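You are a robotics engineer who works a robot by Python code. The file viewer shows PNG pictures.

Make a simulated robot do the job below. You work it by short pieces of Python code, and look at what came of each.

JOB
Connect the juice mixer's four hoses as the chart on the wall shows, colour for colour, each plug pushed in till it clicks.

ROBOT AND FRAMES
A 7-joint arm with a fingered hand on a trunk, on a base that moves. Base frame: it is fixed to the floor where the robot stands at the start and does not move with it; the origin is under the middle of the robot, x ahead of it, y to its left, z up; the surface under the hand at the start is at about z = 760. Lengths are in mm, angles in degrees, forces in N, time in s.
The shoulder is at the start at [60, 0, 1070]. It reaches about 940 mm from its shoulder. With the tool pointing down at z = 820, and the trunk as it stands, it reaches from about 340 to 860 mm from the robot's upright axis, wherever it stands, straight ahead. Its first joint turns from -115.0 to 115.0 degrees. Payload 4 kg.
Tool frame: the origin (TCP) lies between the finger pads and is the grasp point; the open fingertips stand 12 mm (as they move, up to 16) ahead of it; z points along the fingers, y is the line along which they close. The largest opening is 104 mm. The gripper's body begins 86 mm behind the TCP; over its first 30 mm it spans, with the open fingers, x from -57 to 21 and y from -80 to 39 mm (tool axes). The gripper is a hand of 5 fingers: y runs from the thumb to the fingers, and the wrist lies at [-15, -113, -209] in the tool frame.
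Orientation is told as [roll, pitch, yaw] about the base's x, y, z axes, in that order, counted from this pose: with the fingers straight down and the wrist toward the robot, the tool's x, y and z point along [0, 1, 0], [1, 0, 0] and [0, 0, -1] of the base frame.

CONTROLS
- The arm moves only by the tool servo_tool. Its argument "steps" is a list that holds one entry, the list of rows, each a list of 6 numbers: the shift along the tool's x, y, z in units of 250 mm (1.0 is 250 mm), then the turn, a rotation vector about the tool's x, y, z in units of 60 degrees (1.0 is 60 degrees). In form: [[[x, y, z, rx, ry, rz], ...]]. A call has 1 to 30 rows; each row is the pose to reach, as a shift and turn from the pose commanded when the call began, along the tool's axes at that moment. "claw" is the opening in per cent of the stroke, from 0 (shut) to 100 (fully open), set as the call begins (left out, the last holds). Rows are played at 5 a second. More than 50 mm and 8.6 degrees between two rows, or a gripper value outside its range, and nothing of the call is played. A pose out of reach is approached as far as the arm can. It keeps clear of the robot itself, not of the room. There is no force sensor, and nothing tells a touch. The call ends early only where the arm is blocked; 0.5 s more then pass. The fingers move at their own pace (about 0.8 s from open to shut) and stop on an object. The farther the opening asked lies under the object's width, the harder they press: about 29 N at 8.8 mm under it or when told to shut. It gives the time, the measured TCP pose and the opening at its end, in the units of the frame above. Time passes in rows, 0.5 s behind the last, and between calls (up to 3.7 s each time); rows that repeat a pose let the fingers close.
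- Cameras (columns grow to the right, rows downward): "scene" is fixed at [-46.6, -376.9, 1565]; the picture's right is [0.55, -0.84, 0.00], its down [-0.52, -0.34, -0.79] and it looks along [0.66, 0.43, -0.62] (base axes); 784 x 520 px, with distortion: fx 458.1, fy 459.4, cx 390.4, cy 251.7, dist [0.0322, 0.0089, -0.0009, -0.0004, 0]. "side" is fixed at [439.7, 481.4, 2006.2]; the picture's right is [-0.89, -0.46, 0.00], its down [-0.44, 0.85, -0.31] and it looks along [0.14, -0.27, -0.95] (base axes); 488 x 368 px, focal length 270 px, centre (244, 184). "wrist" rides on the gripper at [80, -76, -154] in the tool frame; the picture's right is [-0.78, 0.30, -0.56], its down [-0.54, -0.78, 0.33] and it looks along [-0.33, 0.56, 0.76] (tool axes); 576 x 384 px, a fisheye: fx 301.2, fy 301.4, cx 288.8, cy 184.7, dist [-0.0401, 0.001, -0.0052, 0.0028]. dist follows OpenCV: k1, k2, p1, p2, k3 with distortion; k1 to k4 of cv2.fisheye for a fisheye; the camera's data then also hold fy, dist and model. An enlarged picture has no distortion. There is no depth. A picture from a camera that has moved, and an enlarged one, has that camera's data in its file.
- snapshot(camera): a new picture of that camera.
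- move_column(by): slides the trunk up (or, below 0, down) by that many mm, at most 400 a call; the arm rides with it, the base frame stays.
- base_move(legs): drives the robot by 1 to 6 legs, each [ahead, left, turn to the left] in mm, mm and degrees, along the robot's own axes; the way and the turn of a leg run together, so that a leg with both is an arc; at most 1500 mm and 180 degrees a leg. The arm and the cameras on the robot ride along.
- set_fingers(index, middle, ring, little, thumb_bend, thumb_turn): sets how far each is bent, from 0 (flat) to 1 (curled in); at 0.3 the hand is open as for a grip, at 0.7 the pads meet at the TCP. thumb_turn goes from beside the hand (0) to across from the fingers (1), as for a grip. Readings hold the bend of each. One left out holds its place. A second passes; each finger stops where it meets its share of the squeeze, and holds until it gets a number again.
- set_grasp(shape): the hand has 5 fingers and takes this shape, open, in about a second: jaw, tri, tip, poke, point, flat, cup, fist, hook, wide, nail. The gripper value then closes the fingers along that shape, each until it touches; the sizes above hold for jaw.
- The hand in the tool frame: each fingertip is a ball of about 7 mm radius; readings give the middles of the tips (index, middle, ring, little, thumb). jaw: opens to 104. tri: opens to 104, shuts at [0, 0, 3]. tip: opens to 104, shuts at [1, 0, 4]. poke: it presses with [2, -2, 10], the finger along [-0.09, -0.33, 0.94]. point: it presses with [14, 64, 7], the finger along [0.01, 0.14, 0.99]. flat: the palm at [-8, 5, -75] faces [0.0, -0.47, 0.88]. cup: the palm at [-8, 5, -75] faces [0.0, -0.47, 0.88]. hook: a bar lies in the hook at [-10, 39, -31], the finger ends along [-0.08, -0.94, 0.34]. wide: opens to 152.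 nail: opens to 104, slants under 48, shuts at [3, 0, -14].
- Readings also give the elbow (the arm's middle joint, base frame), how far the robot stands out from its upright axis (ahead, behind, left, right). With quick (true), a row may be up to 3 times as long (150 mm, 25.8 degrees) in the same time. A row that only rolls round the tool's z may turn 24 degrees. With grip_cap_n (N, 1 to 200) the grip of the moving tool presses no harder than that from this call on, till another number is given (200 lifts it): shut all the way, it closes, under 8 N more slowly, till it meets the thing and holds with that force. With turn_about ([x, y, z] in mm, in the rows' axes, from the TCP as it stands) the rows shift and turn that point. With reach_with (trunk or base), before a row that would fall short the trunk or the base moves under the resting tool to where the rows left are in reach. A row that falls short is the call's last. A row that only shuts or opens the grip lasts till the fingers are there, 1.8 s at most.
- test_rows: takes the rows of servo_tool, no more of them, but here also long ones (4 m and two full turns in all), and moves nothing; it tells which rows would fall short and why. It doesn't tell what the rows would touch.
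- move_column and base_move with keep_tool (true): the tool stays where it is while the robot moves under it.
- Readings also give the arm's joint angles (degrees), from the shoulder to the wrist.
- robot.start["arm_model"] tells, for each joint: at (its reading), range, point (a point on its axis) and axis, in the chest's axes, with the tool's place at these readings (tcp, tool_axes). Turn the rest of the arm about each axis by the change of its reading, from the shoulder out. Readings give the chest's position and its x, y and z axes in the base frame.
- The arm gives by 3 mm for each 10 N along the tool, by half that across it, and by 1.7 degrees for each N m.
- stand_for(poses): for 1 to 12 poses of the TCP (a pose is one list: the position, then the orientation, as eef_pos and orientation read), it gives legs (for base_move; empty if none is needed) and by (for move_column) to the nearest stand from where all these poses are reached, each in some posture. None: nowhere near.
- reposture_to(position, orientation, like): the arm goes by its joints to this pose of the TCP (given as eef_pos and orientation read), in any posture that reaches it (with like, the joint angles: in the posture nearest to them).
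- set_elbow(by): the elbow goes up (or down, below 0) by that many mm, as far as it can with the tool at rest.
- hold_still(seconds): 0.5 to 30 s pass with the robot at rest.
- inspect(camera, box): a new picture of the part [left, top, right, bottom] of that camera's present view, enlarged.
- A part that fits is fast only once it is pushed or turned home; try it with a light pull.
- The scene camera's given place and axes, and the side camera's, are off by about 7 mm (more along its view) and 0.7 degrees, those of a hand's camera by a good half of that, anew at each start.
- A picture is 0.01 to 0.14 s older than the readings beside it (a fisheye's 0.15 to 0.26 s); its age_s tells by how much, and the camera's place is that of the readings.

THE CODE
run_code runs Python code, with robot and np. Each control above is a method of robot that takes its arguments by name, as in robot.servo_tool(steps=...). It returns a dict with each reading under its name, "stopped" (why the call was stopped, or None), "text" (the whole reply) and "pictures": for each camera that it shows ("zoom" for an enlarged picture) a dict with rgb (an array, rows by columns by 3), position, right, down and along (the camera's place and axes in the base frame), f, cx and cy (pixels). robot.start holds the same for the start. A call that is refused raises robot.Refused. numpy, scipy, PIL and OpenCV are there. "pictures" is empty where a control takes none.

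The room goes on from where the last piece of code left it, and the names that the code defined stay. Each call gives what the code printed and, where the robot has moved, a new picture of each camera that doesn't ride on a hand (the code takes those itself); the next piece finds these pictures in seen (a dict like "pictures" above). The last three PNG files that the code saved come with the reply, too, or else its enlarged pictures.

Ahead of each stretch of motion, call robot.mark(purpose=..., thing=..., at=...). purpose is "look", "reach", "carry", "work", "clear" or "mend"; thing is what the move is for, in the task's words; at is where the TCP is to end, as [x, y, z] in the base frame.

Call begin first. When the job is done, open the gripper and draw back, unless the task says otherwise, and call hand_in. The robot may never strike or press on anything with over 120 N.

Request:
begin()

```text
The code runs in /workdir/runs/start0.
time: 0.0
eef_pos: [537.2, 32.3, 1135.1]
orientation: [0.0, 0.0, 0.0]
gripper_width: 103.7
shape: jaw
bend: [0.3, 0.3, 0.3, 0.3, 0.3, 0.97]
fingertips: [[5.7, 58.1, 3.2], [-10.9, 59.3, 3.6], [-27.9, 59.2, 0.7], [-43.3, 57.1, -19.0], [0.6, -58.7, 2.5]]
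joint angles: [-6.2, 3.6, -3.9, 98.6, -1.8, 40.9, 3.4]
elbow: [82.3, 2.6, 1419.1]
trunk travel left (down, up): [-650.0, 340.0]
robot x, y, heading: [-0.1, 1.0, 0.0]
stands out: [614.0, 276.0, 276.0, 276.0]
chest position: [1.4, 1.1, 1070.0]
chest axes: [[1.0, 0.0, -0.0009], [0.0, 1.0, -0.0007], [0.0009, 0.0007, 1.0]]
at 0 s; pictures: scene, side
```

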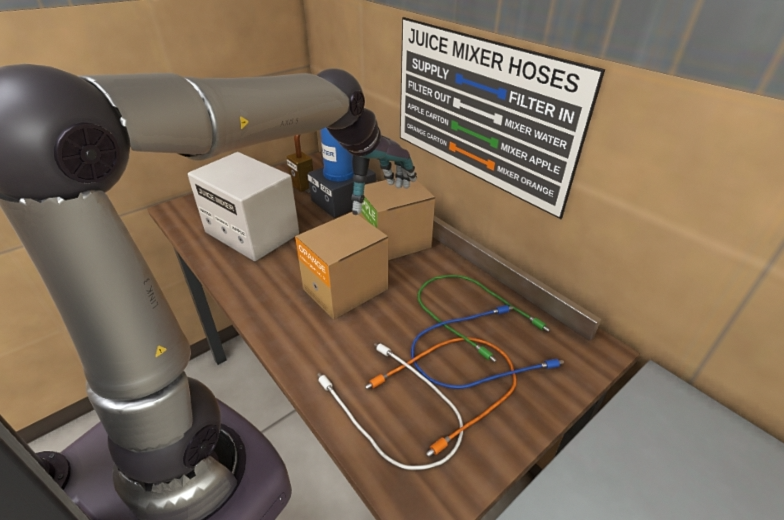

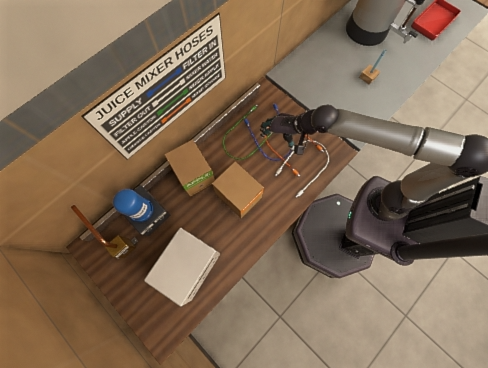

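```python
print(robot.start.keys())
print(robot.start['arm_model'])
for k,v in robot.start['pictures'].items():
    print(k,{a:b for a,b in v.items() if a!='rgb'})
from PIL import Image
def save(p,name):
    Image.fromarray(p['rgb'] if isinstance(p,dict) else p).save(name)
r=robot.inspect(camera='scene',box=[390,10,620,230]); save(r['pictures']['zoom'],'a.png')
r=robot.inspect(camera='scene',box=[180,120,400,280]); save(r['pictures']['zoom'],'b.png')
print(r['text'])
print({a:b for a,b in r['pictures']['zoom'].items() if a!='rgb'})
r=robot.snapshot(camera='wrist'); save(r['pictures']['wrist'],'c.png')
print({a:b for a,b in r['pictures']['wrist'].items() if a!='rgb'})
```

```text
dict_keys(['stopped', 'text', 'time', 'eef_pos', 'orientation', 'gripper_width', 'shape', 'bend', 'fingertips', 'joint angles', 'elbow', 'trunk travel left (down, up)', 'robot x, y, heading', 'stands out', 'chest position', 'chest axes', 'pictures', 'arm_model'])
{'at': [-6.22, 3.58, -3.91, 98.58, -1.82, 40.89, 3.37], 'range': [[-112.0, 112.0], [-18.0, 155.0], [-147.0, 147.0], [2.0, 152.0], [-164.0, 164.0], [-115.0, 115.0], [-172.0, 172.0]], 'point': [[59.1, -0.7, -99.8], [59.0, -0.7, 0.2], [65.4, -0.1, 105.0], [80.4, 1.4, 349.5], [189.8, 5.7, 326.0], [422.3, 15.0, 276.2], [464.5, 15.1, 220.3]], 'axis': [[0.0009, 0.0007, -1.0], [-0.1084, 0.9941, 0.0006], [0.0611, 0.0061, 0.9981], [-0.0405, 0.9992, -0.0036], [0.977, 0.0389, -0.2095], [-0.0472, 0.9983, -0.0347], [0.6025, 0.0008, -0.7981]], 'slides': [False, False, False, False, False, False, False], 'tcp': [536.0, 30.2, 67.1], 'tool_axes': [[-0.0002, 1.0, 0.0008], [1.0, 0.0002, 0.0009], [0.0009, 0.0008, -1.0]]}
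scene {'position': array([ -46.6, -376.9, 1565. ]), 'right': array([ 0.5483, -0.8363,  0.    ]), 'down': array([-0.5171, -0.3391, -0.7859]), 'along': array([ 0.6572,  0.4309, -0.6183]), 'f': 458.1, 'cx': 390.4, 'cy': 251.7, 'fy': 459.4, 'dist': array([ 0.0322,  0.0089, -0.0009, -0.0004,  0.    ]), 'model': 'radial', 'age_s': 0.076}
wrist {'position': array([ 462.8,  111.4, 1289.6]), 'right': array([ 0.2957, -0.7759,  0.5573]), 'down': array([-0.777 , -0.5347, -0.3321]), 'along': array([ 0.5557, -0.3348, -0.761 ]), 'f': 301.2, 'cx': 288.8, 'cy': 184.7, 'fy': 301.4, 'dist': array([-0.0401,  0.001 , -0.0052,  0.0028]), 'model': 'fisheye', 'age_s': 0.216}
side {'position': array([ 439.7,  481.4, 2006.2]), 'right': array([-0.8889, -0.4581,  0.    ]), 'down': array([-0.4361,  0.8462, -0.3062]), 'along': array([ 0.1403, -0.2721, -0.952 ]), 'f': 270.5, 'cx': 244.0, 'cy': 184.0, 'age_s': 0.075}
3.27 times; it has an f, cx and cy of its own
{'position': array([ -46.6, -376.9, 1565. ]), 'right': array([ 0.5483, -0.8363,  0.    ]), 'down': array([-0.5171, -0.3391, -0.7859]), 'along': array([ 0.6572,  0.4309, -0.6183]), 'f': 1498.4, 'cx': 717.6, 'cy': 428.0, 'age_s': 0.076}
{'position': array([ 462.8,  111.4, 1289.6]), 'right': array([ 0.2957, -0.7759,  0.5573]), 'down': array([-0.777 , -0.5347, -0.3321]), 'along': array([ 0.5557, -0.3348, -0.761 ]), 'f': 301.2, 'cx': 288.8, 'cy': 184.7, 'fy': 301.4, 'dist': array([-0.0401,  0.001 , -0.0052,  0.0028]), 'model': 'fisheye', 'age_s': 0.216}
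at 0 s; pictures: a.png, b.png, c.png
```

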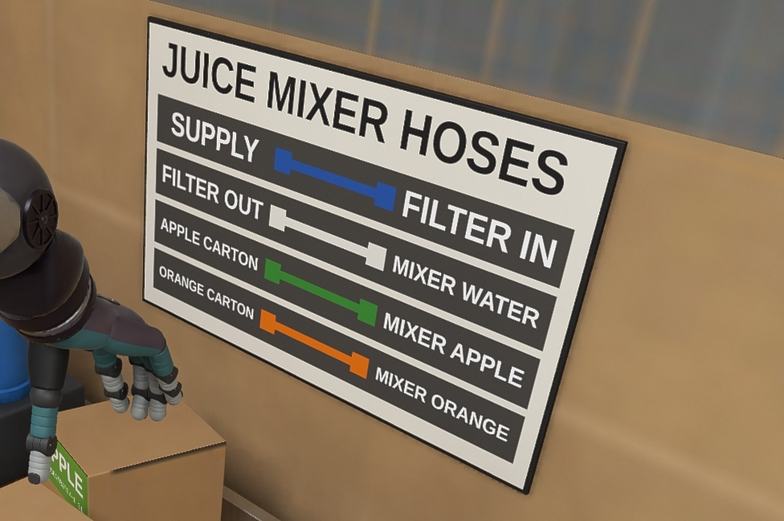

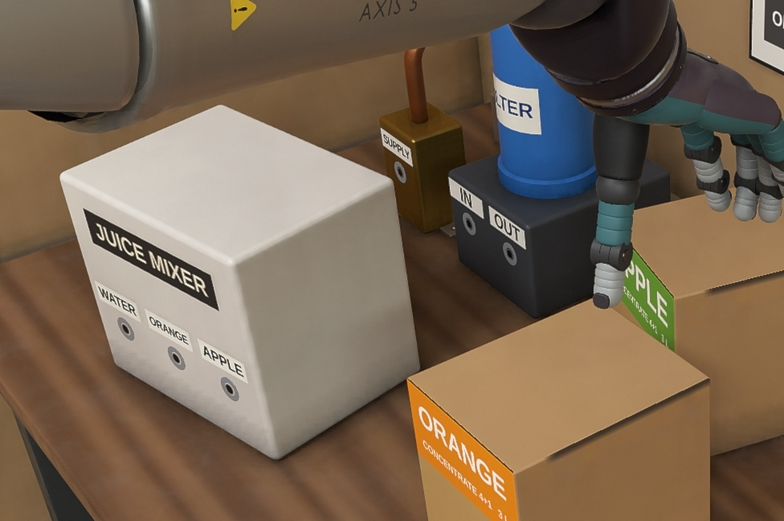

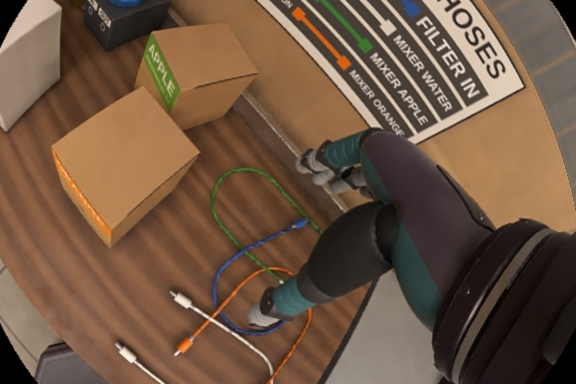

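```python
Z={}
def zoom(cam,box,name=None):
    r=robot.inspect(camera=cam,box=box); p=r['pictures']['zoom']
    if name: save(p,name+'.png'); Z[name]=p
    return p
zoom('scene',[300,260,580,480],'hoses')
zoom('side',[200,80,350,210],'shoses')
zoom('side',[60,130,280,320],'sbox')
```

```text
at 0 s; pictures: hoses.png, shoses.png, sbox.png
```

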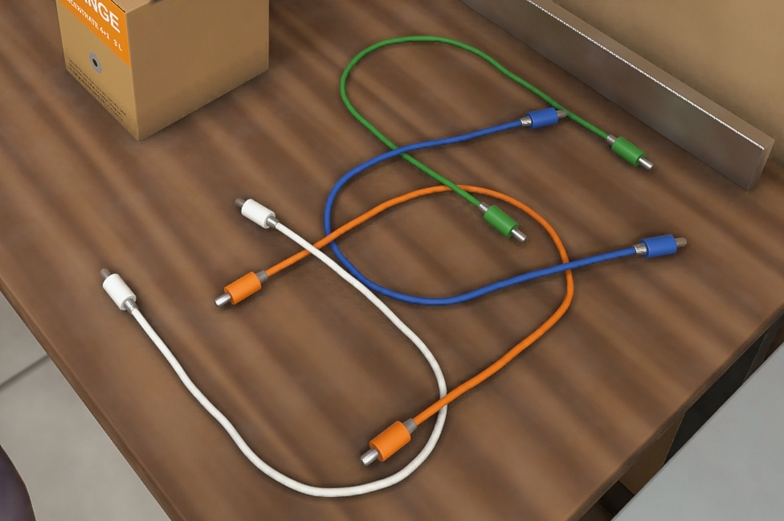

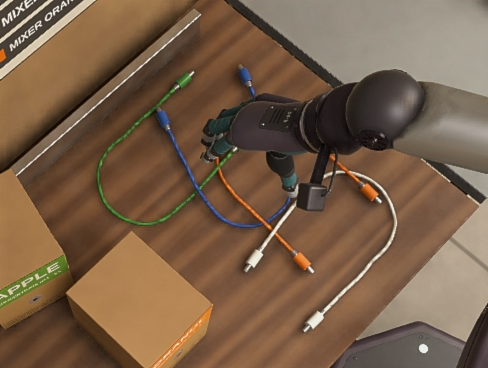

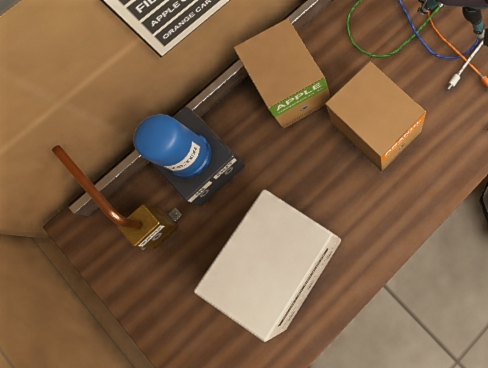

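```python
import cv2
def ray(p,u,v):
    u=float(u);v=float(v)
    fx=p['f'];fy=p.get('fy',fx)
    if 'dist' in p:
        K=np.array([[fx,0,p['cx']],[0,fy,p['cy']],[0,0,1.]])
        pt=np.array([[[u,v]]],dtype=np.float64)
        if p['model']=='fisheye': x,y=cv2.fisheye.undistortPoints(pt,K,np.array(p['dist'],float))[0,0]
        else: x,y=cv2.undistortPoints(pt,K,np.array(p['dist'],float))[0,0]
    else: x=(u-p['cx'])/fx;y=(v-p['cy'])/fy
    d=np.array(p['right'])*x+np.array(p['down'])*y+np.array(p['along'])
    return np.array(p['position'],float),d/np.linalg.norm(d)
def onz(p,u,v,z):
    o,d=ray(p,u,v); return o+d*(z-o[2])/d[2]
def proj(p,P):
    P=np.array(P,float)-p['position']
    c=np.array([P@p['right'],P@p['down'],P@p['along']])
    fx=p['f'];fy=p.get('fy',fx)
    if 'dist' in p:
        K=np.array([[fx,0,p['cx']],[0,fy,p['cy']],[0,0,1.]])
        if p['model']=='fisheye':
            r=np.hypot(c[0],c[1]);th=np.arctan2(r,c[2]);k=p['dist']
            td=th*(1+k[0]*th**2+k[1]*th**4+k[2]*th**6+k[3]*th**8)
            return np.array([fx*td*c[0]/max(r,1e-9)+p['cx'],fy*td*c[1]/max(r,1e-9)+p['cy']])
        return cv2.projectPoints(c.reshape(1,1,3),np.zeros(3),np.zeros(3),K,np.array(p['dist'],float))[0][0,0]
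    return np.array([fx*c[0]/c[2]+p['cx'],fy*c[1]/c[2]+p['cy']])
def tri(*obs):
    A=np.zeros((3,3));b=np.zeros(3);R=[]
    for p,u,v in obs:
        o,d=ray(p,u,v);M=np.eye(3)-np.outer(d,d);A+=M;b+=M@o;R.append((o,M))
    X=np.linalg.solve(A,b)
    return X,[round(float(np.linalg.norm(M@(X-o))),1) for o,M in R]
np.set_printoptions(precision=1,suppress=True)
zoom('scene',[305,330,435,417],'h1')
zoom('scene',[440,290,570,377],'h2')
zoom('scene',[400,375,530,462],'h3')
```

```text
at 0 s; pictures: h1.png, h2.png, h3.png
```

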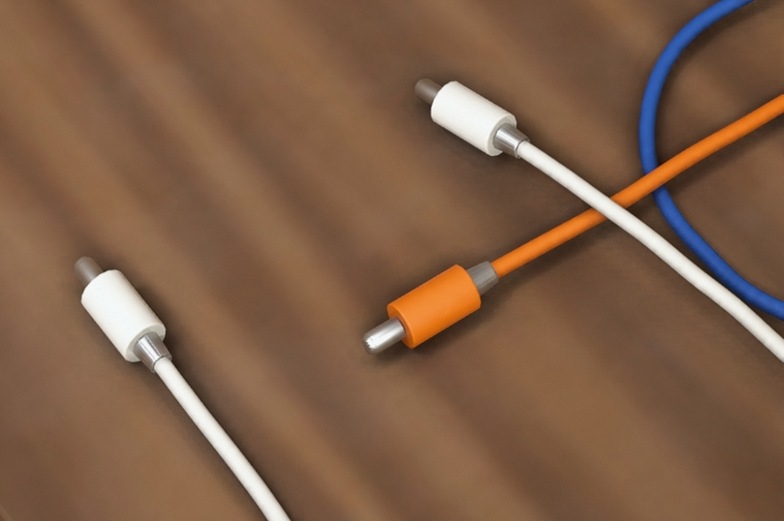

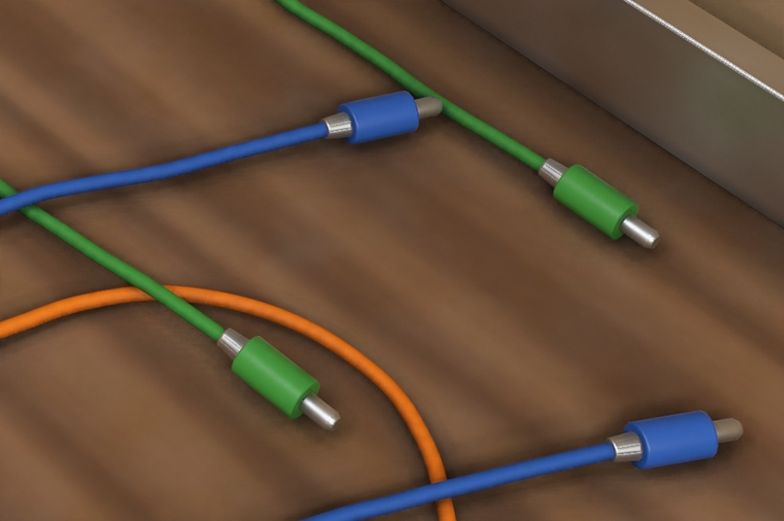

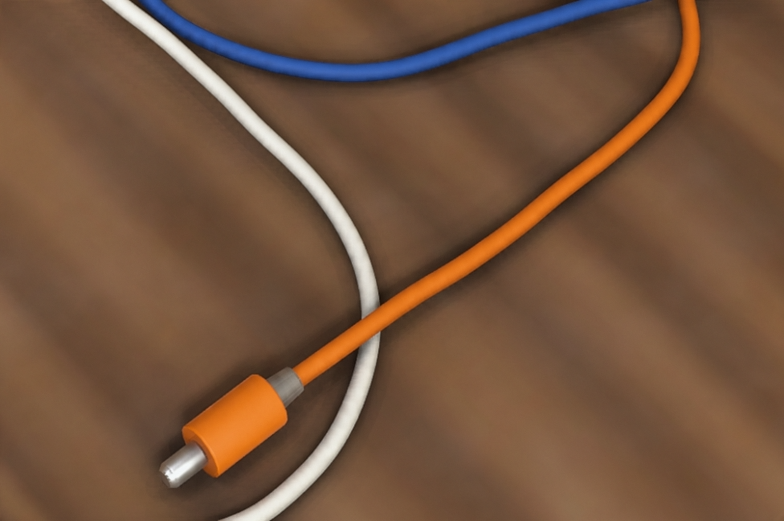

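```python
pl={'W2':('h1',(82,261),(160,366)),'W1':('h1',(419,86),(522,149)),'O1':('h1',(368,345),(497,270)),
'B1':('h2',(441,105),(325,128)),'G2':('h2',(657,242),(542,166)),'G1':('h2',(337,422),(222,336)),'B2':('h2',(741,428),(612,449)),'O2':('h3',(168,477),(300,376))}
for k,(n,t,b) in pl.items():
    T=onz(Z[n],*t,771);B=onz(Z[n],*b,771);d=T-B
    print(k,T,B,round(np.linalg.norm(d),1),round(np.degrees(np.arctan2(d[1],d[0])),1))
H=Z['hoses']
paths={'W':[(134,311),(165,352),(200,396),(228,426),(255,462),(290,485),(330,493),(370,487),(405,473),(432,445),(443,410),(441,375),(420,340),(385,310),(345,274),(310,247),(278,225)],
'O':[(268,273),(315,246),(360,218),(400,199),(450,187),(490,192),(530,210),(558,240),(570,275),(566,308),(540,335),(500,363),(460,390),(415,422)],
'B':[(522,122),(470,135),(420,146),(375,161),(342,182),(329,210),(332,243),(355,274),(390,294),(435,301),(480,293),(520,279),(570,265),(635,251)],
'G':[(481,205),(440,179),(400,152),(365,124),(345,98),(347,70),(375,47),(420,38),(460,46),(500,68),(550,102),(608,137)]}
for k,v in paths.items():
    P=np.array([onz(H,*q,764) for q in v]);print(k,np.linalg.norm(np.diff(P,axis=0),axis=1).sum());print(P[:,:2].round().tolist())
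zoom('scene',[180,170,310,265],'mix')
zoom('scene',[275,145,375,225],'fil')
zoom('scene',[285,185,445,325],'car')
```

```text
W2 [370.8  76.7 771. ] [352.4  27.  771. ] 53.0 69.6
W1 [499.5  23.4 771. ] [495.8 -24.6 771. ] 48.1 85.6
O1 [397.4 -26.6 771. ] [446.8 -46.2 771. ] 53.2 158.4
B1 [ 777.7 -191.6  771. ] [ 740.  -157.6  771. ] 50.8 -42.0
G2 [ 753.1 -288.2  771. ] [ 767.5 -237.5  771. ] 52.7 -105.8
G1 [ 605.8 -219.8  771. ] [ 619.4 -168.5  771. ] 53.1 -104.9
B2 [ 682.5 -341.8  771. ] [ 648.2 -306.3  771. ] 49.4 -46.0
O2 [ 344.5 -200.7  771. ] [ 394.6 -218.6  771. ] 53.3 160.3
W 590.1546191542509
[[356.0, 31.0], [340.0, -16.0], [323.0, -63.0], [315.0, -97.0], [302.0, -131.0], [302.0, -162.0], [313.0, -190.0], [333.0, -213.0], [357.0, -230.0], [388.0, -237.0], [419.0, -231.0], [446.0, -216.0], [465.0, -187.0], [475.0, -148.0], [488.0, -101.0], [496.0, -59.0], [502.0, -22.0]]
O 568.2946562060621
[[452.0, -43.0], [500.0, -63.0], [550.0, -81.0], [590.0, -101.0], [630.0, -134.0], [645.0, -168.0], [645.0, -209.0], [627.0, -244.0], [596.0, -267.0], [562.0, -277.0], [525.0, -268.0], [482.0, -251.0], [442.0, -234.0], [398.0, -217.0]]
B 587.7945035300752
[[748.0, -157.0], [702.0, -120.0], [661.0, -85.0], [620.0, -58.0], [579.0, -44.0], [542.0, -52.0], [511.0, -74.0], [493.0, -108.0], [492.0, -144.0], [507.0, -180.0], [535.0, -209.0], [568.0, -232.0], [606.0, -263.0], [653.0, -306.0]]
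G 567.3840125658899
[[626.0, -168.0], [634.0, -121.0], [643.0, -73.0], [658.0, -25.0], [679.0, 11.0], [717.0, 31.0], [766.0, 24.0], [806.0, -11.0], [819.0, -53.0], [810.0, -105.0], [791.0, -170.0], [775.0, -237.0]]
at 0 s; pictures: mix.png, fil.png, car.png
```

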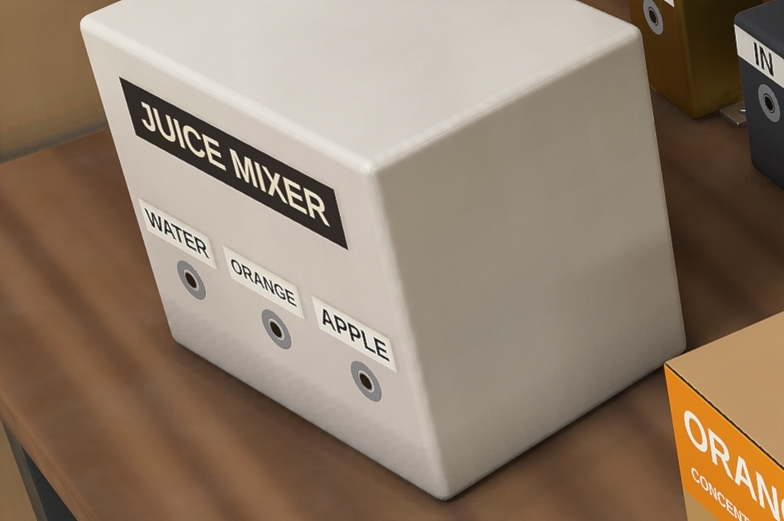

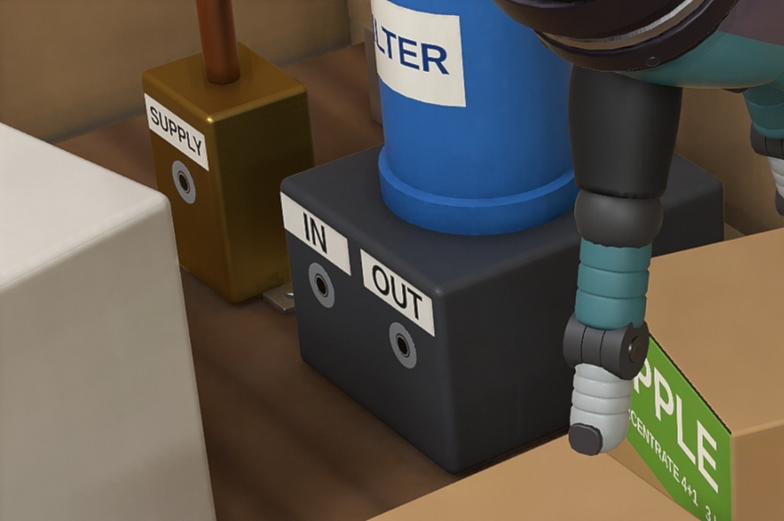

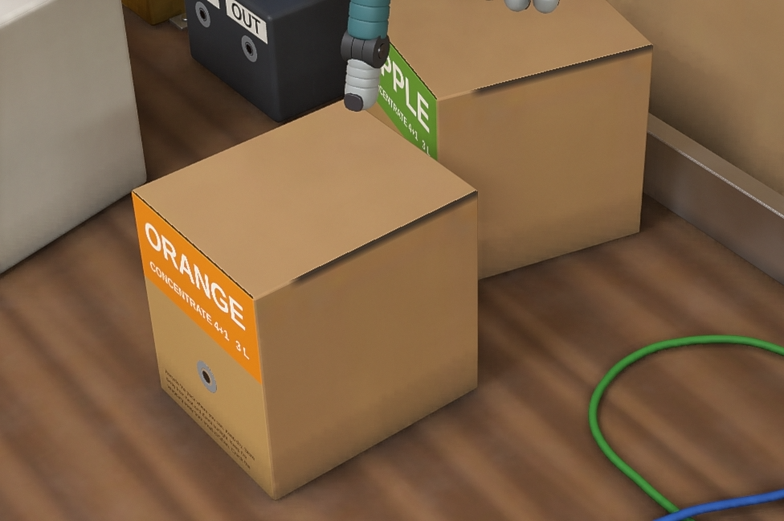

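```python
zoom('side',[135,220,240,310],'smix')
zoom('side',[90,180,185,265],'sfil')
zoom('side',[160,135,270,222],'scar')
```

```text
at 0 s; pictures: smix.png, sfil.png, scar.png
```

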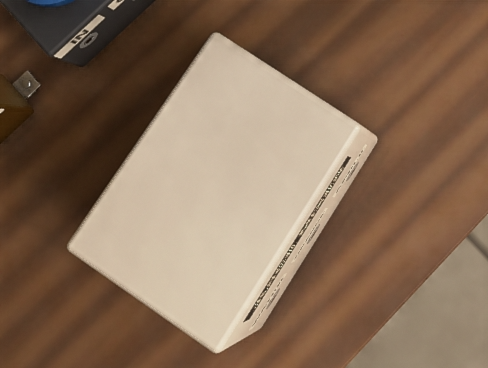

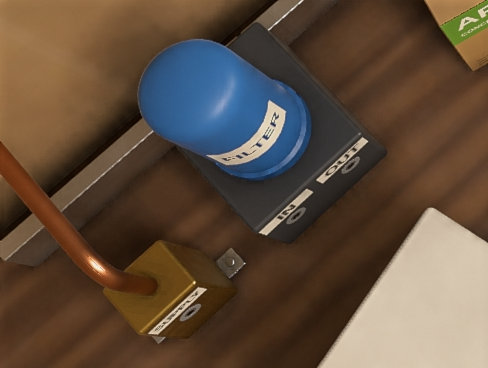

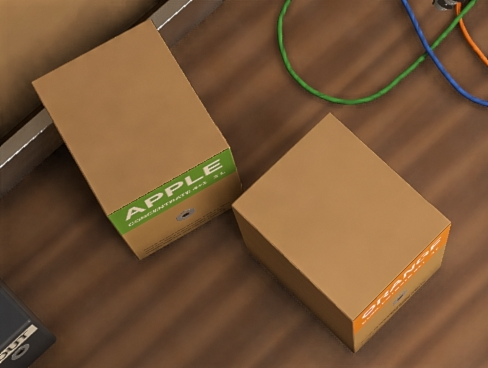

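```python
def T2(n,a,pa,b,pb):
    X,e=tri((Z[a],*pa),(Z[b],*pb));print(n,X,e);return X
T2('mix top FR','mix',(372,171),'smix',(358,126))
T2('mix top FL','mix',(82,20),'smix',(216,351))
T2('mix top BR','mix',(640,28),'smix',(217,32))
T2('mix bot FR','mix',(443,500),'smix',(378,139))
T2('mix apple','mix',(366,381),'smix',(352,170))
T2('mix orange','mix',(276,329),'smix',(316,234))
T2('supply','fil',(184,182),'sfil',(190,313))
T2('in','fil',(321,285),'sfil',(295,215))
T2('out','fil',(402,345),'sfil',(350,165))
T2('fil top FR','fil',(441,292),'sfil',(362,135))
T2('fil top FL','fil',(282,184),'sfil',(255,230))
T2('fil bot FR','fil',(455,474),'sfil',(387,153))
T2('sup top FR','fil',(210,120),'sfil',(198,284))
T2('sup top FL','fil',(142,73),'sfil',(143,335))
T2('or top FL','car',(133,190),'scar',(353,319))
T2('or top FR','car',(255,299),'scar',(451,223))
T2('or top BR','car',(477,190),'scar',(330,113))
T2('or bot FL','car',(161,387),'scar',(355,352))
T2('or bot FR','car',(275,499),'scar',(443,264))
T2('or sock','car',(206,377),'scar',(399,298))
T2('ap top FR','car',(437,98),'scar',(229,148))
T2('ap top BR','car',(652,45),'scar',(151,18))
T2('W1','h1',(474,118),'shoses',(254,259))
T2('W2','h1',(123,316),'shoses',(315,320))
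T2('O1','h1',(435,306),'shoses',(303,261))
T2('O2','h3',(236,425),'shoses',(369,193))
T2('B1','h2',(379,117),'shoses',(163,118))
T2('B2','h2',(671,439),'shoses',(245,76))
T2('G2','h2',(595,201),'shoses',(184,80))
zoom('side',[130,20,380,208],'s1');zoom('scene',[130,190,420,520],'s2')
```

```text
mix top FR [568.1 467.  956.4] [1.2, 1.2]
mix top FL [584.5 689.8 959.2] [1.4, 1.4]
mix top BR [728.3 452.4 960.1] [0.7, 0.7]
mix bot FR [565.  466.7 765.9] [1.7, 1.7]
mix apple [567.4 507.2 822.2] [2.5, 2.5]
mix orange [570.5 577.4 823.8] [1.1, 1.1]
supply [923.3 647.  820.6] [1.7, 1.7]
in [883.7 519.7 820.8] [2.7, 2.7]
out [862.  451.2 820.9] [2.6, 2.6]
fil top FR [854.7 420.1 862.3] [0.4, 0.4]
fil top FL [894.5 548.2 862.4] [2.6, 2.6]
fil bot FR [855.1 420.  762.7] [1.9, 1.9]
sup top FR [913.5 613.9 868.8] [0.3, 0.3]
sup top FL [931.7 676.3 869.9] [0.5, 0.5]
or top FL [556.6 281.2 931.3] [2.1, 2.1]
or top FR [516.2 151.  929.9] [1.2, 1.2]
or top BR [676.3 102.5 929.7] [1.5, 1.5]
or bot FL [555.5 281.9 764.4] [2.8, 2.8]
or bot FR [513.9 148.8 767.2] [2.4, 2.4]
or sock [535.8 218.  820.6] [2.2, 2.2]
ap top FR [748.6 182.7 930.2] [1.6, 1.6]
ap top BR [891.2  94.6 929.5] [2.9, 2.9]
W1 [499.7  -3.6 772. ] [2.3, 2.3]
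W2 [362.6  48.4 772.3] [2.4, 2.4]
O1 [423.5 -38.5 773.1] [2.1, 2.1]
O2 [ 371.9 -210.6  770.4] [1.9, 1.9]
B1 [ 762.8 -175.2  770.6] [4.3, 4.3]
B2 [ 667.9 -324.5  771. ] [3.7, 3.7]
G2 [ 764.5 -263.6  772. ] [4.2, 4.2]
at 0 s; pictures: s1.png, s2.png
```

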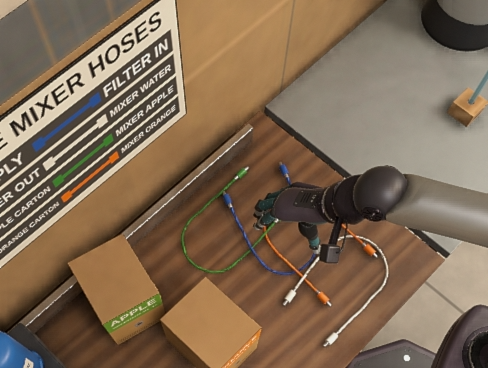

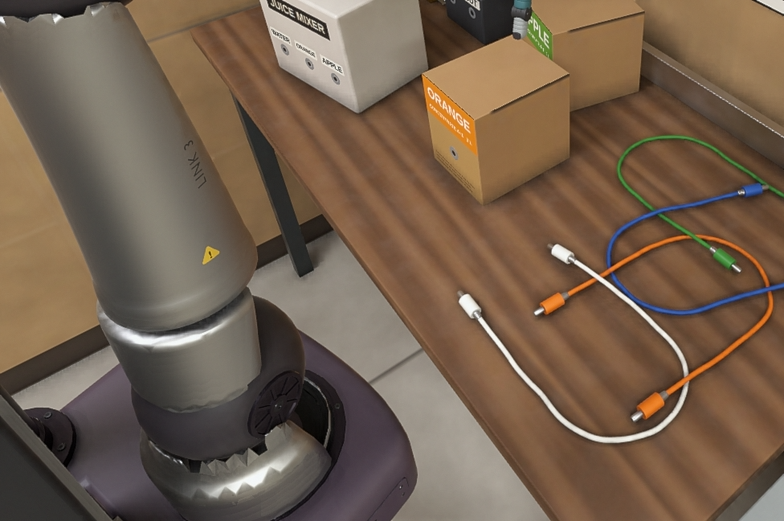

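```python
sc=robot.start['pictures']['scene'];sd=robot.start['pictures']['side']
print('front edge',onz(sc,148,208,760),onz(sc,376,519,760),onz(sc,260,362,760))
print('right edge',onz(sc,640,358,760),onz(sc,520,482,760))
print('side corners',onz(sd,157,360,760),onz(sd,360,149,760),onz(sd,66,247,760),onz(sd,262,77,760))
print('rail', onz(Z['hoses'],752,190,760),onz(Z['hoses'],460,3,760), onz(Z['s1'],253,128,810))
for n,pts,z in [('scar',[(229,148),(151,18),(33,81),(108,215)],930),('scar',[(353,319),(451,223),(330,113),(232,206)],930),('smix',[(358,126),(216,351),(67,247),(217,32)],959)]:
    print(n,[onz(Z[n],*q,z)[:2] for q in pts])
print('apple sock',onz(Z['scar'],185,215,821))
print('filter base',[onz(Z['sfil'],*q,862) for q in [(362,135),(255,230),(257,22)]])
print('supply',[onz(Z['sfil'],*q,869) for q in [(198,284),(143,335),(104,291),(160,241)]])
def ortho(p,x0,x1,y0,y1,z,s=1.0):
    xs=np.arange(x1,x0,-1/s);ys=np.arange(y1,y0,-1/s)
    X,Y=np.meshgrid(xs,ys,indexing='ij')
    P=np.stack([X,Y,np.full_like(X,z)],-1)-p['position']
    cx=P@p['right'];cy=P@p['down'];cz=P@p['along']
    fx=p['f'];fy=p.get('fy',fx)
    if 'dist' in p and p['model']=='fisheye':
        r=np.hypot(cx,cy);th=np.arctan2(r,cz);k=p['dist'];td=th*(1+k[0]*th**2+k[1]*th**4+k[2]*th**6+k[3]*th**8)
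        u=fx*td*cx/r+p['cx'];v=fy*td*cy/r+p['cy']
    else:
        x=cx/cz;y=cy/cz
        if 'dist' in p:
            k=p['dist'];r2=x*x+y*y;g=1+k[0]*r2+k[1]*r2*r2
            x,y=x*g+2*k[2]*x*y+k[3]*(r2+2*x*x),y*g+k[2]*(r2+2*y*y)+2*k[3]*x*y
        u=fx*x+p['cx'];v=fy*y+p['cy']
    im=cv2.remap(p['rgb'],u.astype(np.float32),v.astype(np.float32),cv2.INTER_CUBIC).copy()
    for x in range(int(np.ceil(x0/100))*100,int(x1),100):
        r=int((x1-x)*s);cv2.line(im,(0,r),(im.shape[1],r),(255,255,0),1);cv2.putText(im,str(x),(2,r-2),0,0.4,(255,255,255),1)
    for y in range(int(np.ceil(y0/100))*100,int(y1),100):
        c=int((y1-y)*s);cv2.line(im,(c,0),(c,im.shape[0]),(255,255,0),1);cv2.putText(im,str(y),(c+2,12),0,0.4,(255,255,255),1)
    return im
save(ortho(sd,0,1200,-500,1000,760,0.8),'o.png')
```

```text
front edge [572.4 954.6 760. ] [ 210.7 -180.4  760. ] [331.  208.9 760. ]
right edge [ 794.6 -475.2  760. ] [ 395.7 -354.4  760. ]
side corners [593.9 942.3 760. ] [ 187.7 -308.1  760. ] [1199.2  757.1  760. ] [ 820.1 -474.5  760. ]
rail [ 788.  -375.7  760. ] [891.  -19.2 760. ] [ 792.7 -382.9  810. ]
scar [array([749.9, 181.5]), array([893.4,  92.5]), array([964.3, 209.6]), array([821.3, 297.7])]
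scar [array([558.5, 279.7]), array([517.2, 150.2]), array([677.5, 101.5]), array([717.2, 233.6])]
smix [array([568.7, 466.5]), array([585.8, 689.2]), array([748.3, 677.2]), array([729.3, 451.9])]
apple sock [785.7 240.8 821. ]
filter base [array([855.2, 419.8, 862. ]), array([897. , 546.8, 862. ]), array([1014.2,  369.2,  862. ])]
supply [array([913.7, 613.7, 869. ]), array([932.6, 676.2, 869. ]), array([989.2, 660. , 869. ]), array([969.4, 597. , 869. ])]
at 0 s; pictures: o.png
```

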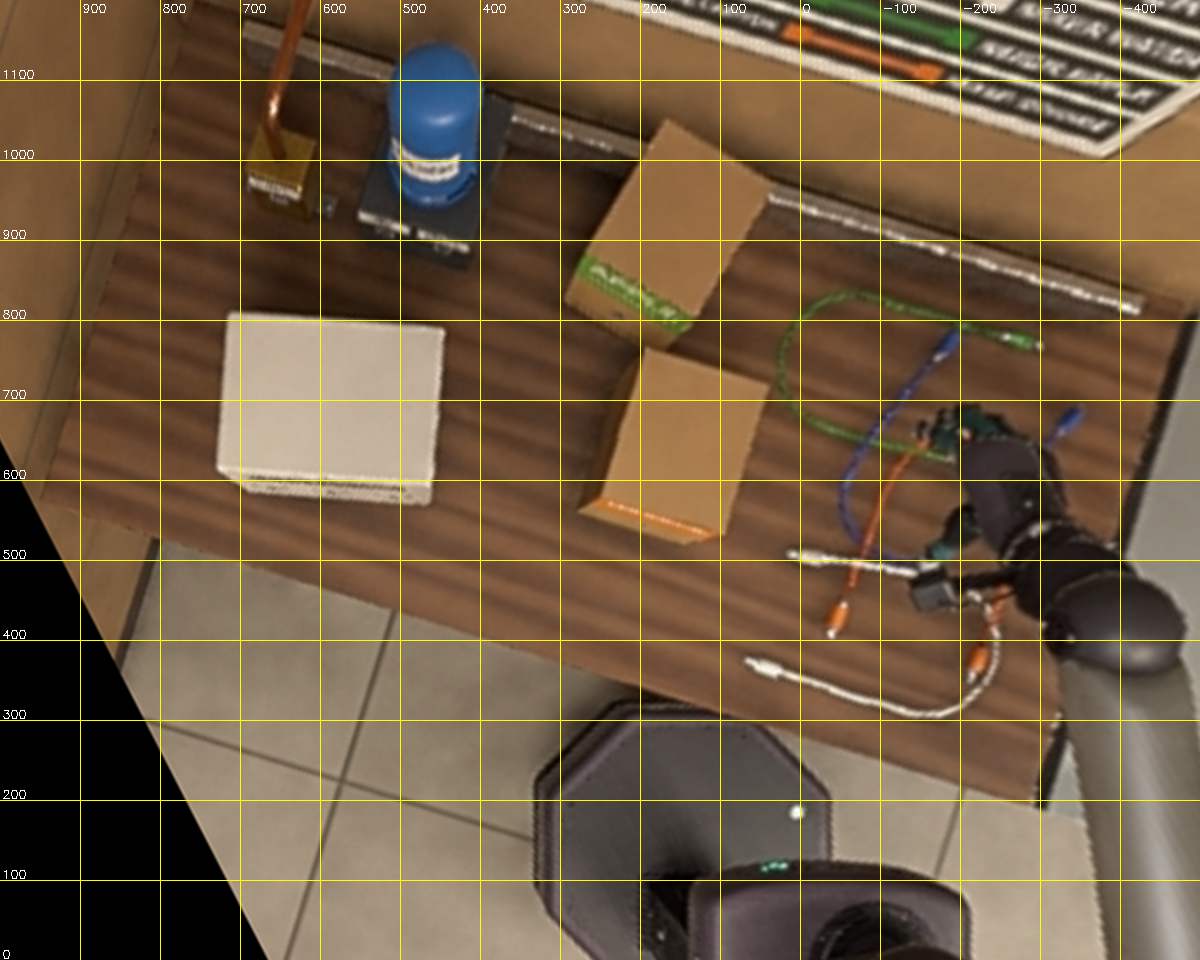

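```python
zoom('side',[280,130,488,300],'rob')
zoom('scene',[310,60,450,220],'hand1')
zoom('side',[255,95,345,165],'hand2')
print(onz(sc,222,362,0))
```

```text
[601.  895.7   0. ]
at 0 s; pictures: rob.png, hand1.png, hand2.png
```

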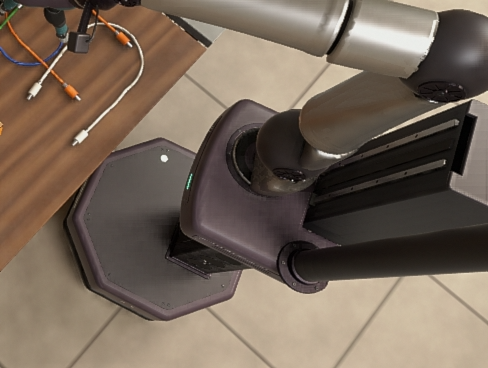

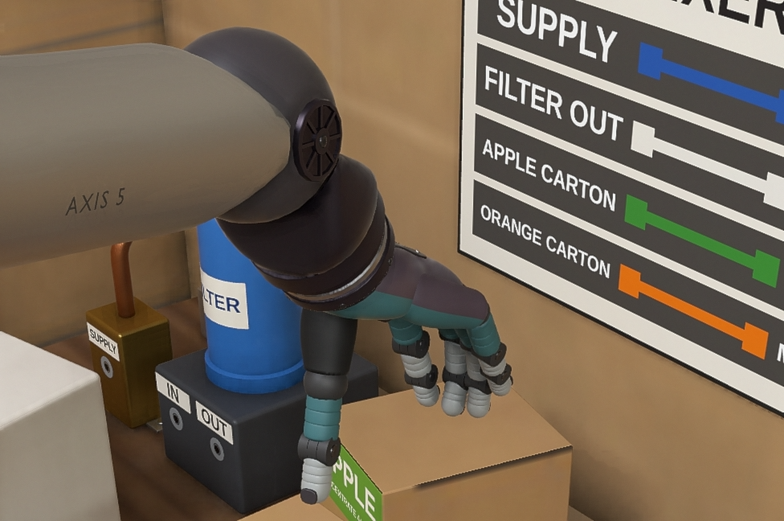

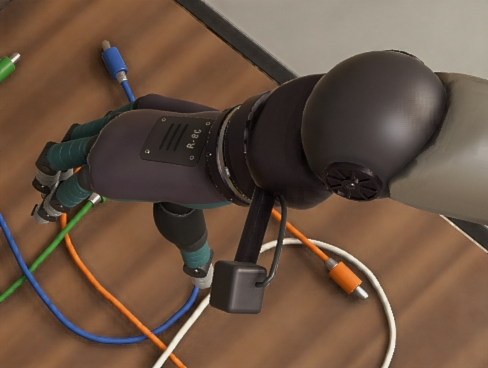

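```python
from scipy.spatial.transform import Rotation as Rot, Slerp
from scipy.optimize import least_squares
AM=robot.start['arm_model']
Q0=np.array(AM['at']);RNG=np.array(AM['range']);PT=np.array(AM['point']);AX=np.array(AM['axis']);AX/=np.linalg.norm(AX,axis=1)[:,None]
R0=np.array([[0,1,0],[1,0,0],[0,0,-1.]]).T
TA=np.array(AM['tool_axes']).T;TCP0=np.array(AM['tcp'])
def rv(ax,deg):
    ax=np.array(ax,float);ax=ax/np.linalg.norm(ax);a=np.radians(deg)
    K=np.array([[0,-ax[2],ax[1]],[ax[2],0,-ax[0]],[-ax[1],ax[0],0]])
    return np.eye(3)+np.sin(a)*K+(1-np.cos(a))*K@K
def ori2R(o): return Rot.from_euler('xyz',o,degrees=True).as_matrix()@R0
def R2ori(R): return Rot.from_matrix(R@R0.T).as_euler('xyz',degrees=True)
def fk(q,base=(0,0,0,1070)):
    R=rv([0,0,1],base[2]);t=np.array([base[0],base[1],base[3]],float);pts=[];axs=[]
    for i in range(7):
        pts.append(R@PT[i]+t);axs.append(R@AX[i])
        Ri=rv(AX[i],q[i]-Q0[i]);t=t+R@(PT[i]-Ri@PT[i]);R=R@Ri
    return R@TCP0+t,R@TA,np.array(pts),np.array(axs)
def ik(P,R,q0,base,it=60,center=0.0):
    q=np.array(q0,float)
    for k in range(it):
        p,Rr,pts,axs=fk(q,base)
        e=np.r_[P-p,Rot.from_matrix(R@Rr.T).as_rotvec()*300]
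        if np.linalg.norm(e)<0.2 and (k>15 or center==0):break
        J=np.vstack([np.cross(axs,p-pts).T,axs.T*300])
        Ji=J.T@np.linalg.inv(J@J.T+100*np.eye(6))
        n=np.linalg.norm(e);e=e*min(1,100/n)
        mid=RNG.mean(1);hw=(RNG[:,1]-RNG[:,0])/2
        g=-((q-mid)/hw)**5*center
        Jp=np.linalg.pinv(J)
        q=np.clip(q+np.degrees(Ji@e+(np.eye(7)-Jp@J)@g),RNG[:,0],RNG[:,1])
    p,Rr,pts,axs=fk(q,base)
    return q,np.linalg.norm(np.r_[P-p,Rot.from_matrix(R@Rr.T).as_rotvec()*300])
def Rplug(yaw,tilt,roll=0):
    # plug axis horizontal at yaw; hand leans back by tilt; roll>0 brings the wrist over the plug
    a=np.array([np.cos(np.radians(yaw)),np.sin(np.radians(yaw)),0]);z=np.array([0,0,-1.]);y=np.cross(z,a)
    R=np.stack([a,y,z],1)
    return R@rv([1,0,0],roll)@rv([0,1,0],tilt)
R=Rplug(0,20,20);print(R@np.array([-15,-113,-209]),R@np.array([80,-76,-154]))
# hand spheres in the tool frame
def seg(a,b,r1,r2=None,n=5):
    r2=r1 if r2 is None else r2
    return [(*(np.array(a)*(1-s)+np.array(b)*s),r1*(1-s)+r2*s) for s in np.linspace(0,1,n)]
HB=np.array(seg((-15,-113,-209),(-15,-68,-149),41,38)+[(84,-83,-163,21)]+seg((84,-83,-163),(10,-80,-165),8)
 +seg((2,-45,-120),(8,20,-85),19,15)+seg((-36,-45,-120),(-42,15,-90),20,16)+seg((-17,-45,-122),(-17,22,-88),22,16)+seg((3,-42,-105),(2,-52,-55),17,13))
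def drawhand(p,P,R,S,name):
    im=p['rgb'].copy()
    for s in S:
        X=P+R@s[:3];c=proj(p,X);r=s[3]*p['f']/((X-p['position'])@p['along'])
        cv2.circle(im,tuple(int(v) for v in c),int(r),(0,255,0),1)
    save(im,name)
st=robot.start;P=np.array(st['eef_pos']);R=ori2R(st['orientation'])
S=np.vstack([HB,[(*t,7) for t in st['fingertips']]])
drawhand(Z['hand1'],P,R,S,'a.png');drawhand(Z['hand2'],P,R,S,'b.png')
print(onz(Z['rob'],182,222,950),onz(Z['rob'],240,102,950),onz(Z['rob'],200,160,950))
```

```text
[-85.6  40.8 218.4] [ 22.5  12.6 187.7]
[151.1 173.  950. ] [133.4 -92.2 950. ] [161.9  50.4 950. ]
at 0 s; pictures: a.png, b.png
```

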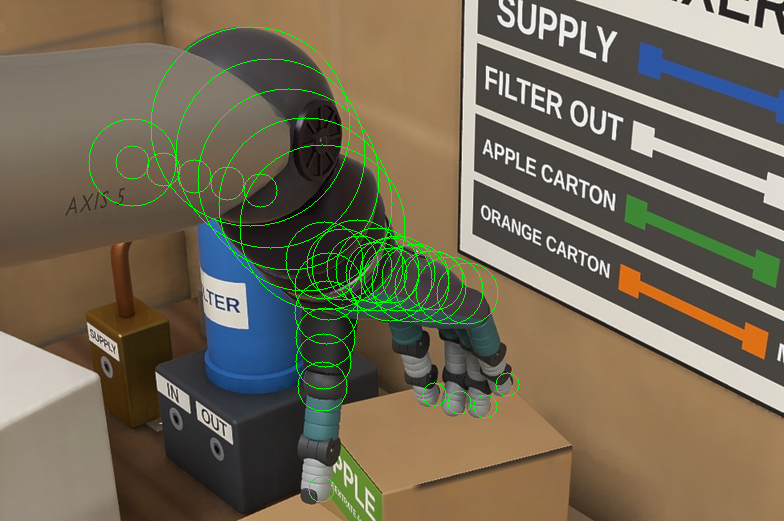

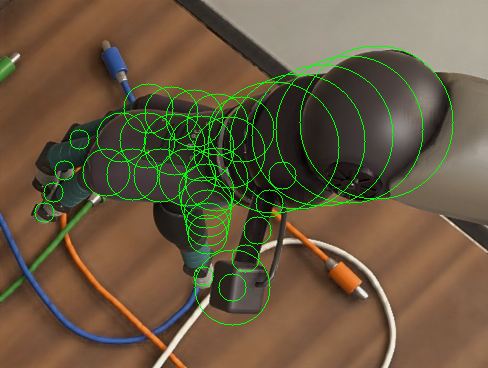

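```python
def projN(p,P):
    P=np.array(P,float)-p['position']
    cx=P@p['right'];cy=P@p['down'];cz=P@p['along'];fx=p['f'];fy=p.get('fy',fx)
    if 'dist' in p and p['model']=='fisheye':
        r=np.hypot(cx,cy);th=np.arctan2(r,cz);k=p['dist'];td=th*(1+k[0]*th**2+k[1]*th**4+k[2]*th**6+k[3]*th**8)
        return np.stack([fx*td*cx/r+p['cx'],fy*td*cy/r+p['cy']],-1)
    x=cx/cz;y=cy/cz
    if 'dist' in p:
        k=p['dist'];r2=x*x+y*y;g=1+k[0]*r2+k[1]*r2*r2
        x,y=x*g+2*k[2]*x*y+k[3]*(r2+2*x*x),y*g+k[2]*(r2+2*y*y)+2*k[3]*x*y
    return np.stack([fx*x+p['cx'],fy*y+p['cy']],-1)
def dirv(yaw,pitch=0):
    y,p=np.radians([yaw,pitch]);return np.array([np.cos(y)*np.cos(p),np.sin(y)*np.cos(p),np.sin(p)])
def circ(C,a,r,n=48):
    a=np.array(a,float);e1=np.cross(a,[0.01,0.02,1]);e1/=np.linalg.norm(e1);e2=np.cross(a,e1)
    t=np.linspace(0,2*np.pi,n,endpoint=False)
    return np.array(C)+r*(np.outer(np.cos(t),e1)+np.outer(np.sin(t),e2))
def hull(p,C,a,parts):
    pts=np.vstack([projN(p,circ(C+s*a,a,r)) for s,r in parts]).astype(np.float32)
    return cv2.convexHull(pts)
def zoomat(cam,X,half,name=None,p=None):
    p=p or robot.snapshot(camera=cam)['pictures'][cam]
    h,w=p['rgb'].shape[:2];c=proj(p,X);hw=half;hh=half*h/w
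    x0=np.clip(c[0]-hw,0,w-2*hw);y0=np.clip(c[1]-hh,0,h-2*hh)
    return zoom(cam,[float(x0),float(y0),float(x0+2*hw),float(y0+2*hh)],name)
def crop(p,X,half,k):
    c=proj(p,X);q=dict(p);x0=int(c[0]-half);y0=int(c[1]-half)
    M=np.array([[k,0,-k*x0],[0,k,-k*y0]],float)
    q['rgb']=cv2.warpAffine(p['rgb'],M,(int(2*half*k),int(2*half*k)),flags=cv2.INTER_CUBIC)
    q['f']=p['f']*k;q['cx']=(p['cx']-x0)*k;q['cy']=(p['cy']-y0)*k
    if 'fy' in p:q['fy']=p['fy']*k
    return q
PG=dict(r=10.5,L=30,pr=4,pl=15)
def drawplug(p,C,a,im=None,col=(0,255,255)):
    im=p['rgb'].copy() if im is None else im
    h=PG['L']/2
    for parts in ([(-h,PG['r']),(h,PG['r'])],[(h,PG['pr']),(h+PG['pl']-1.5,PG['pr']),(h+PG['pl'],PG['pr']-1.3)]):
        cv2.polylines(im,[(hull(p,np.array(C),a,parts)*16).astype(np.int32)],True,col,1,cv2.LINE_AA,4)
    return im
ims=[]
for n,px,yaw in [('h3',(236,425),160.3),('h1',(435,306),158.4),('h2',(671,439),-46),('h2',(595,201),-105.8),('h1',(474,118),85.6),('h1',(123,316),69.6)]:
    C=onz(Z[n],*px,771);q=crop(Z[n],C,85,2.5);ims.append(drawplug(q,C,dirv(yaw)))
save(np.vstack([np.hstack(ims[:3]),np.hstack(ims[3:])]),'a.png')
```

```text
at 0 s; pictures: a.png
```

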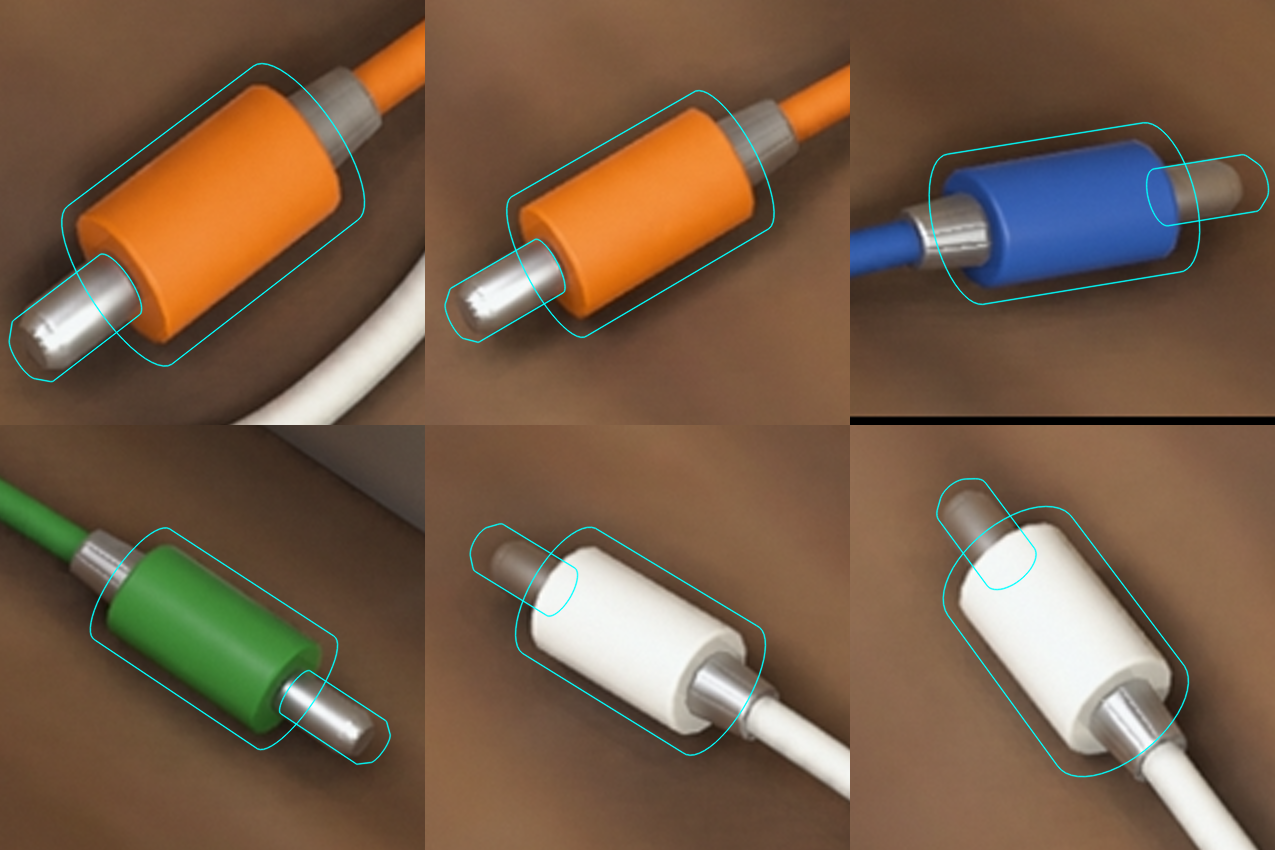

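```python
def cmask(rgb,col):
    hsv=cv2.cvtColor(cv2.GaussianBlur(rgb,(3,3),0),cv2.COLOR_RGB2HSV).astype(int);h,s,v=hsv[...,0],hsv[...,1],hsv[...,2]
    if col=='O':m=(h>7)&(h<18)&(s>165)&(v>135)
    if col=='B':m=(h>100)&(h<125)&(s>80)
    if col=='G':m=(h>38)&(h<75)&(s>80)
    if col=='W':m=(s<45)&(v>165)
    return m.astype(np.uint8)
def bodycont(p,C,col,k=9):
    m=cv2.morphologyEx(cmask(p['rgb'],col),cv2.MORPH_OPEN,np.ones((k,k),np.uint8))
    cs,_=cv2.findContours(m,cv2.RETR_EXTERNAL,cv2.CHAIN_APPROX_NONE);c=tuple(float(v) for v in proj(p,C))
    return max(cs,key=lambda x:cv2.pointPolygonTest(x,c,True))[:,0].astype(float)
def hd(H,pts): return np.array([cv2.pointPolygonTest(H,(float(u),float(v)),True) for u,v in pts])
ims=[]
for n,px,yaw,col in [('h3',(236,425),160.3,'O'),('h1',(435,306),158.4,'O'),('h2',(671,439),-46,'B'),('h2',(595,201),-105.8,'G'),('h2',(275,378),-105,'G'),('h2',(379,117),-42,'B')]:
    C=onz(Z[n],*px,770);c=bodycont(Z[n],C,col,3)[::2]
    f=lambda x:hd(hull(Z[n],np.array([x[0],x[1],770]),dirv(x[2]),[(-x[4]/2,x[3]),(x[4]/2,x[3])]),c)
    s=least_squares(f,[C[0],C[1],yaw,8.5,26],loss='cauchy',f_scale=0.7,diff_step=None,x_scale=1,jac=lambda x:np.stack([(f(x+d)-f(x-d))/0.2 for d in np.eye(5)*0.1],1));print(col,s.x)
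PG=dict(r=8.5,L=26,pr=3.5,pl=15)
for n,px,yaw in [('h3',(236,425),160.3),('h1',(435,306),158.4),('h2',(671,439),-46),('h2',(595,201),-105.8),('h1',(474,118),85.6),('h1',(123,316),69.6)]:
    C=onz(Z[n],*px,770);q=crop(Z[n],C,85,2.5);ims.append(drawplug(q,C,dirv(yaw)))
save(np.vstack([np.hstack(ims[:3]),np.hstack(ims[3:])]),'a.png')
```

```text
O [ 370.6 -209.3  160.5    8.3   26.4]
O [423.6 -35.8 159.1   8.2  26.5]
B [ 664.6 -322.3  -45.8    8.1   26.5]
G [ 761.8 -261.  -107.2    8.2   27.1]
G [ 613.2 -192.4 -106.2    8.1   27.1]
B [ 758.3 -172.8  -40.8    8.1   26.7]
at 0 s; pictures: a.png
```

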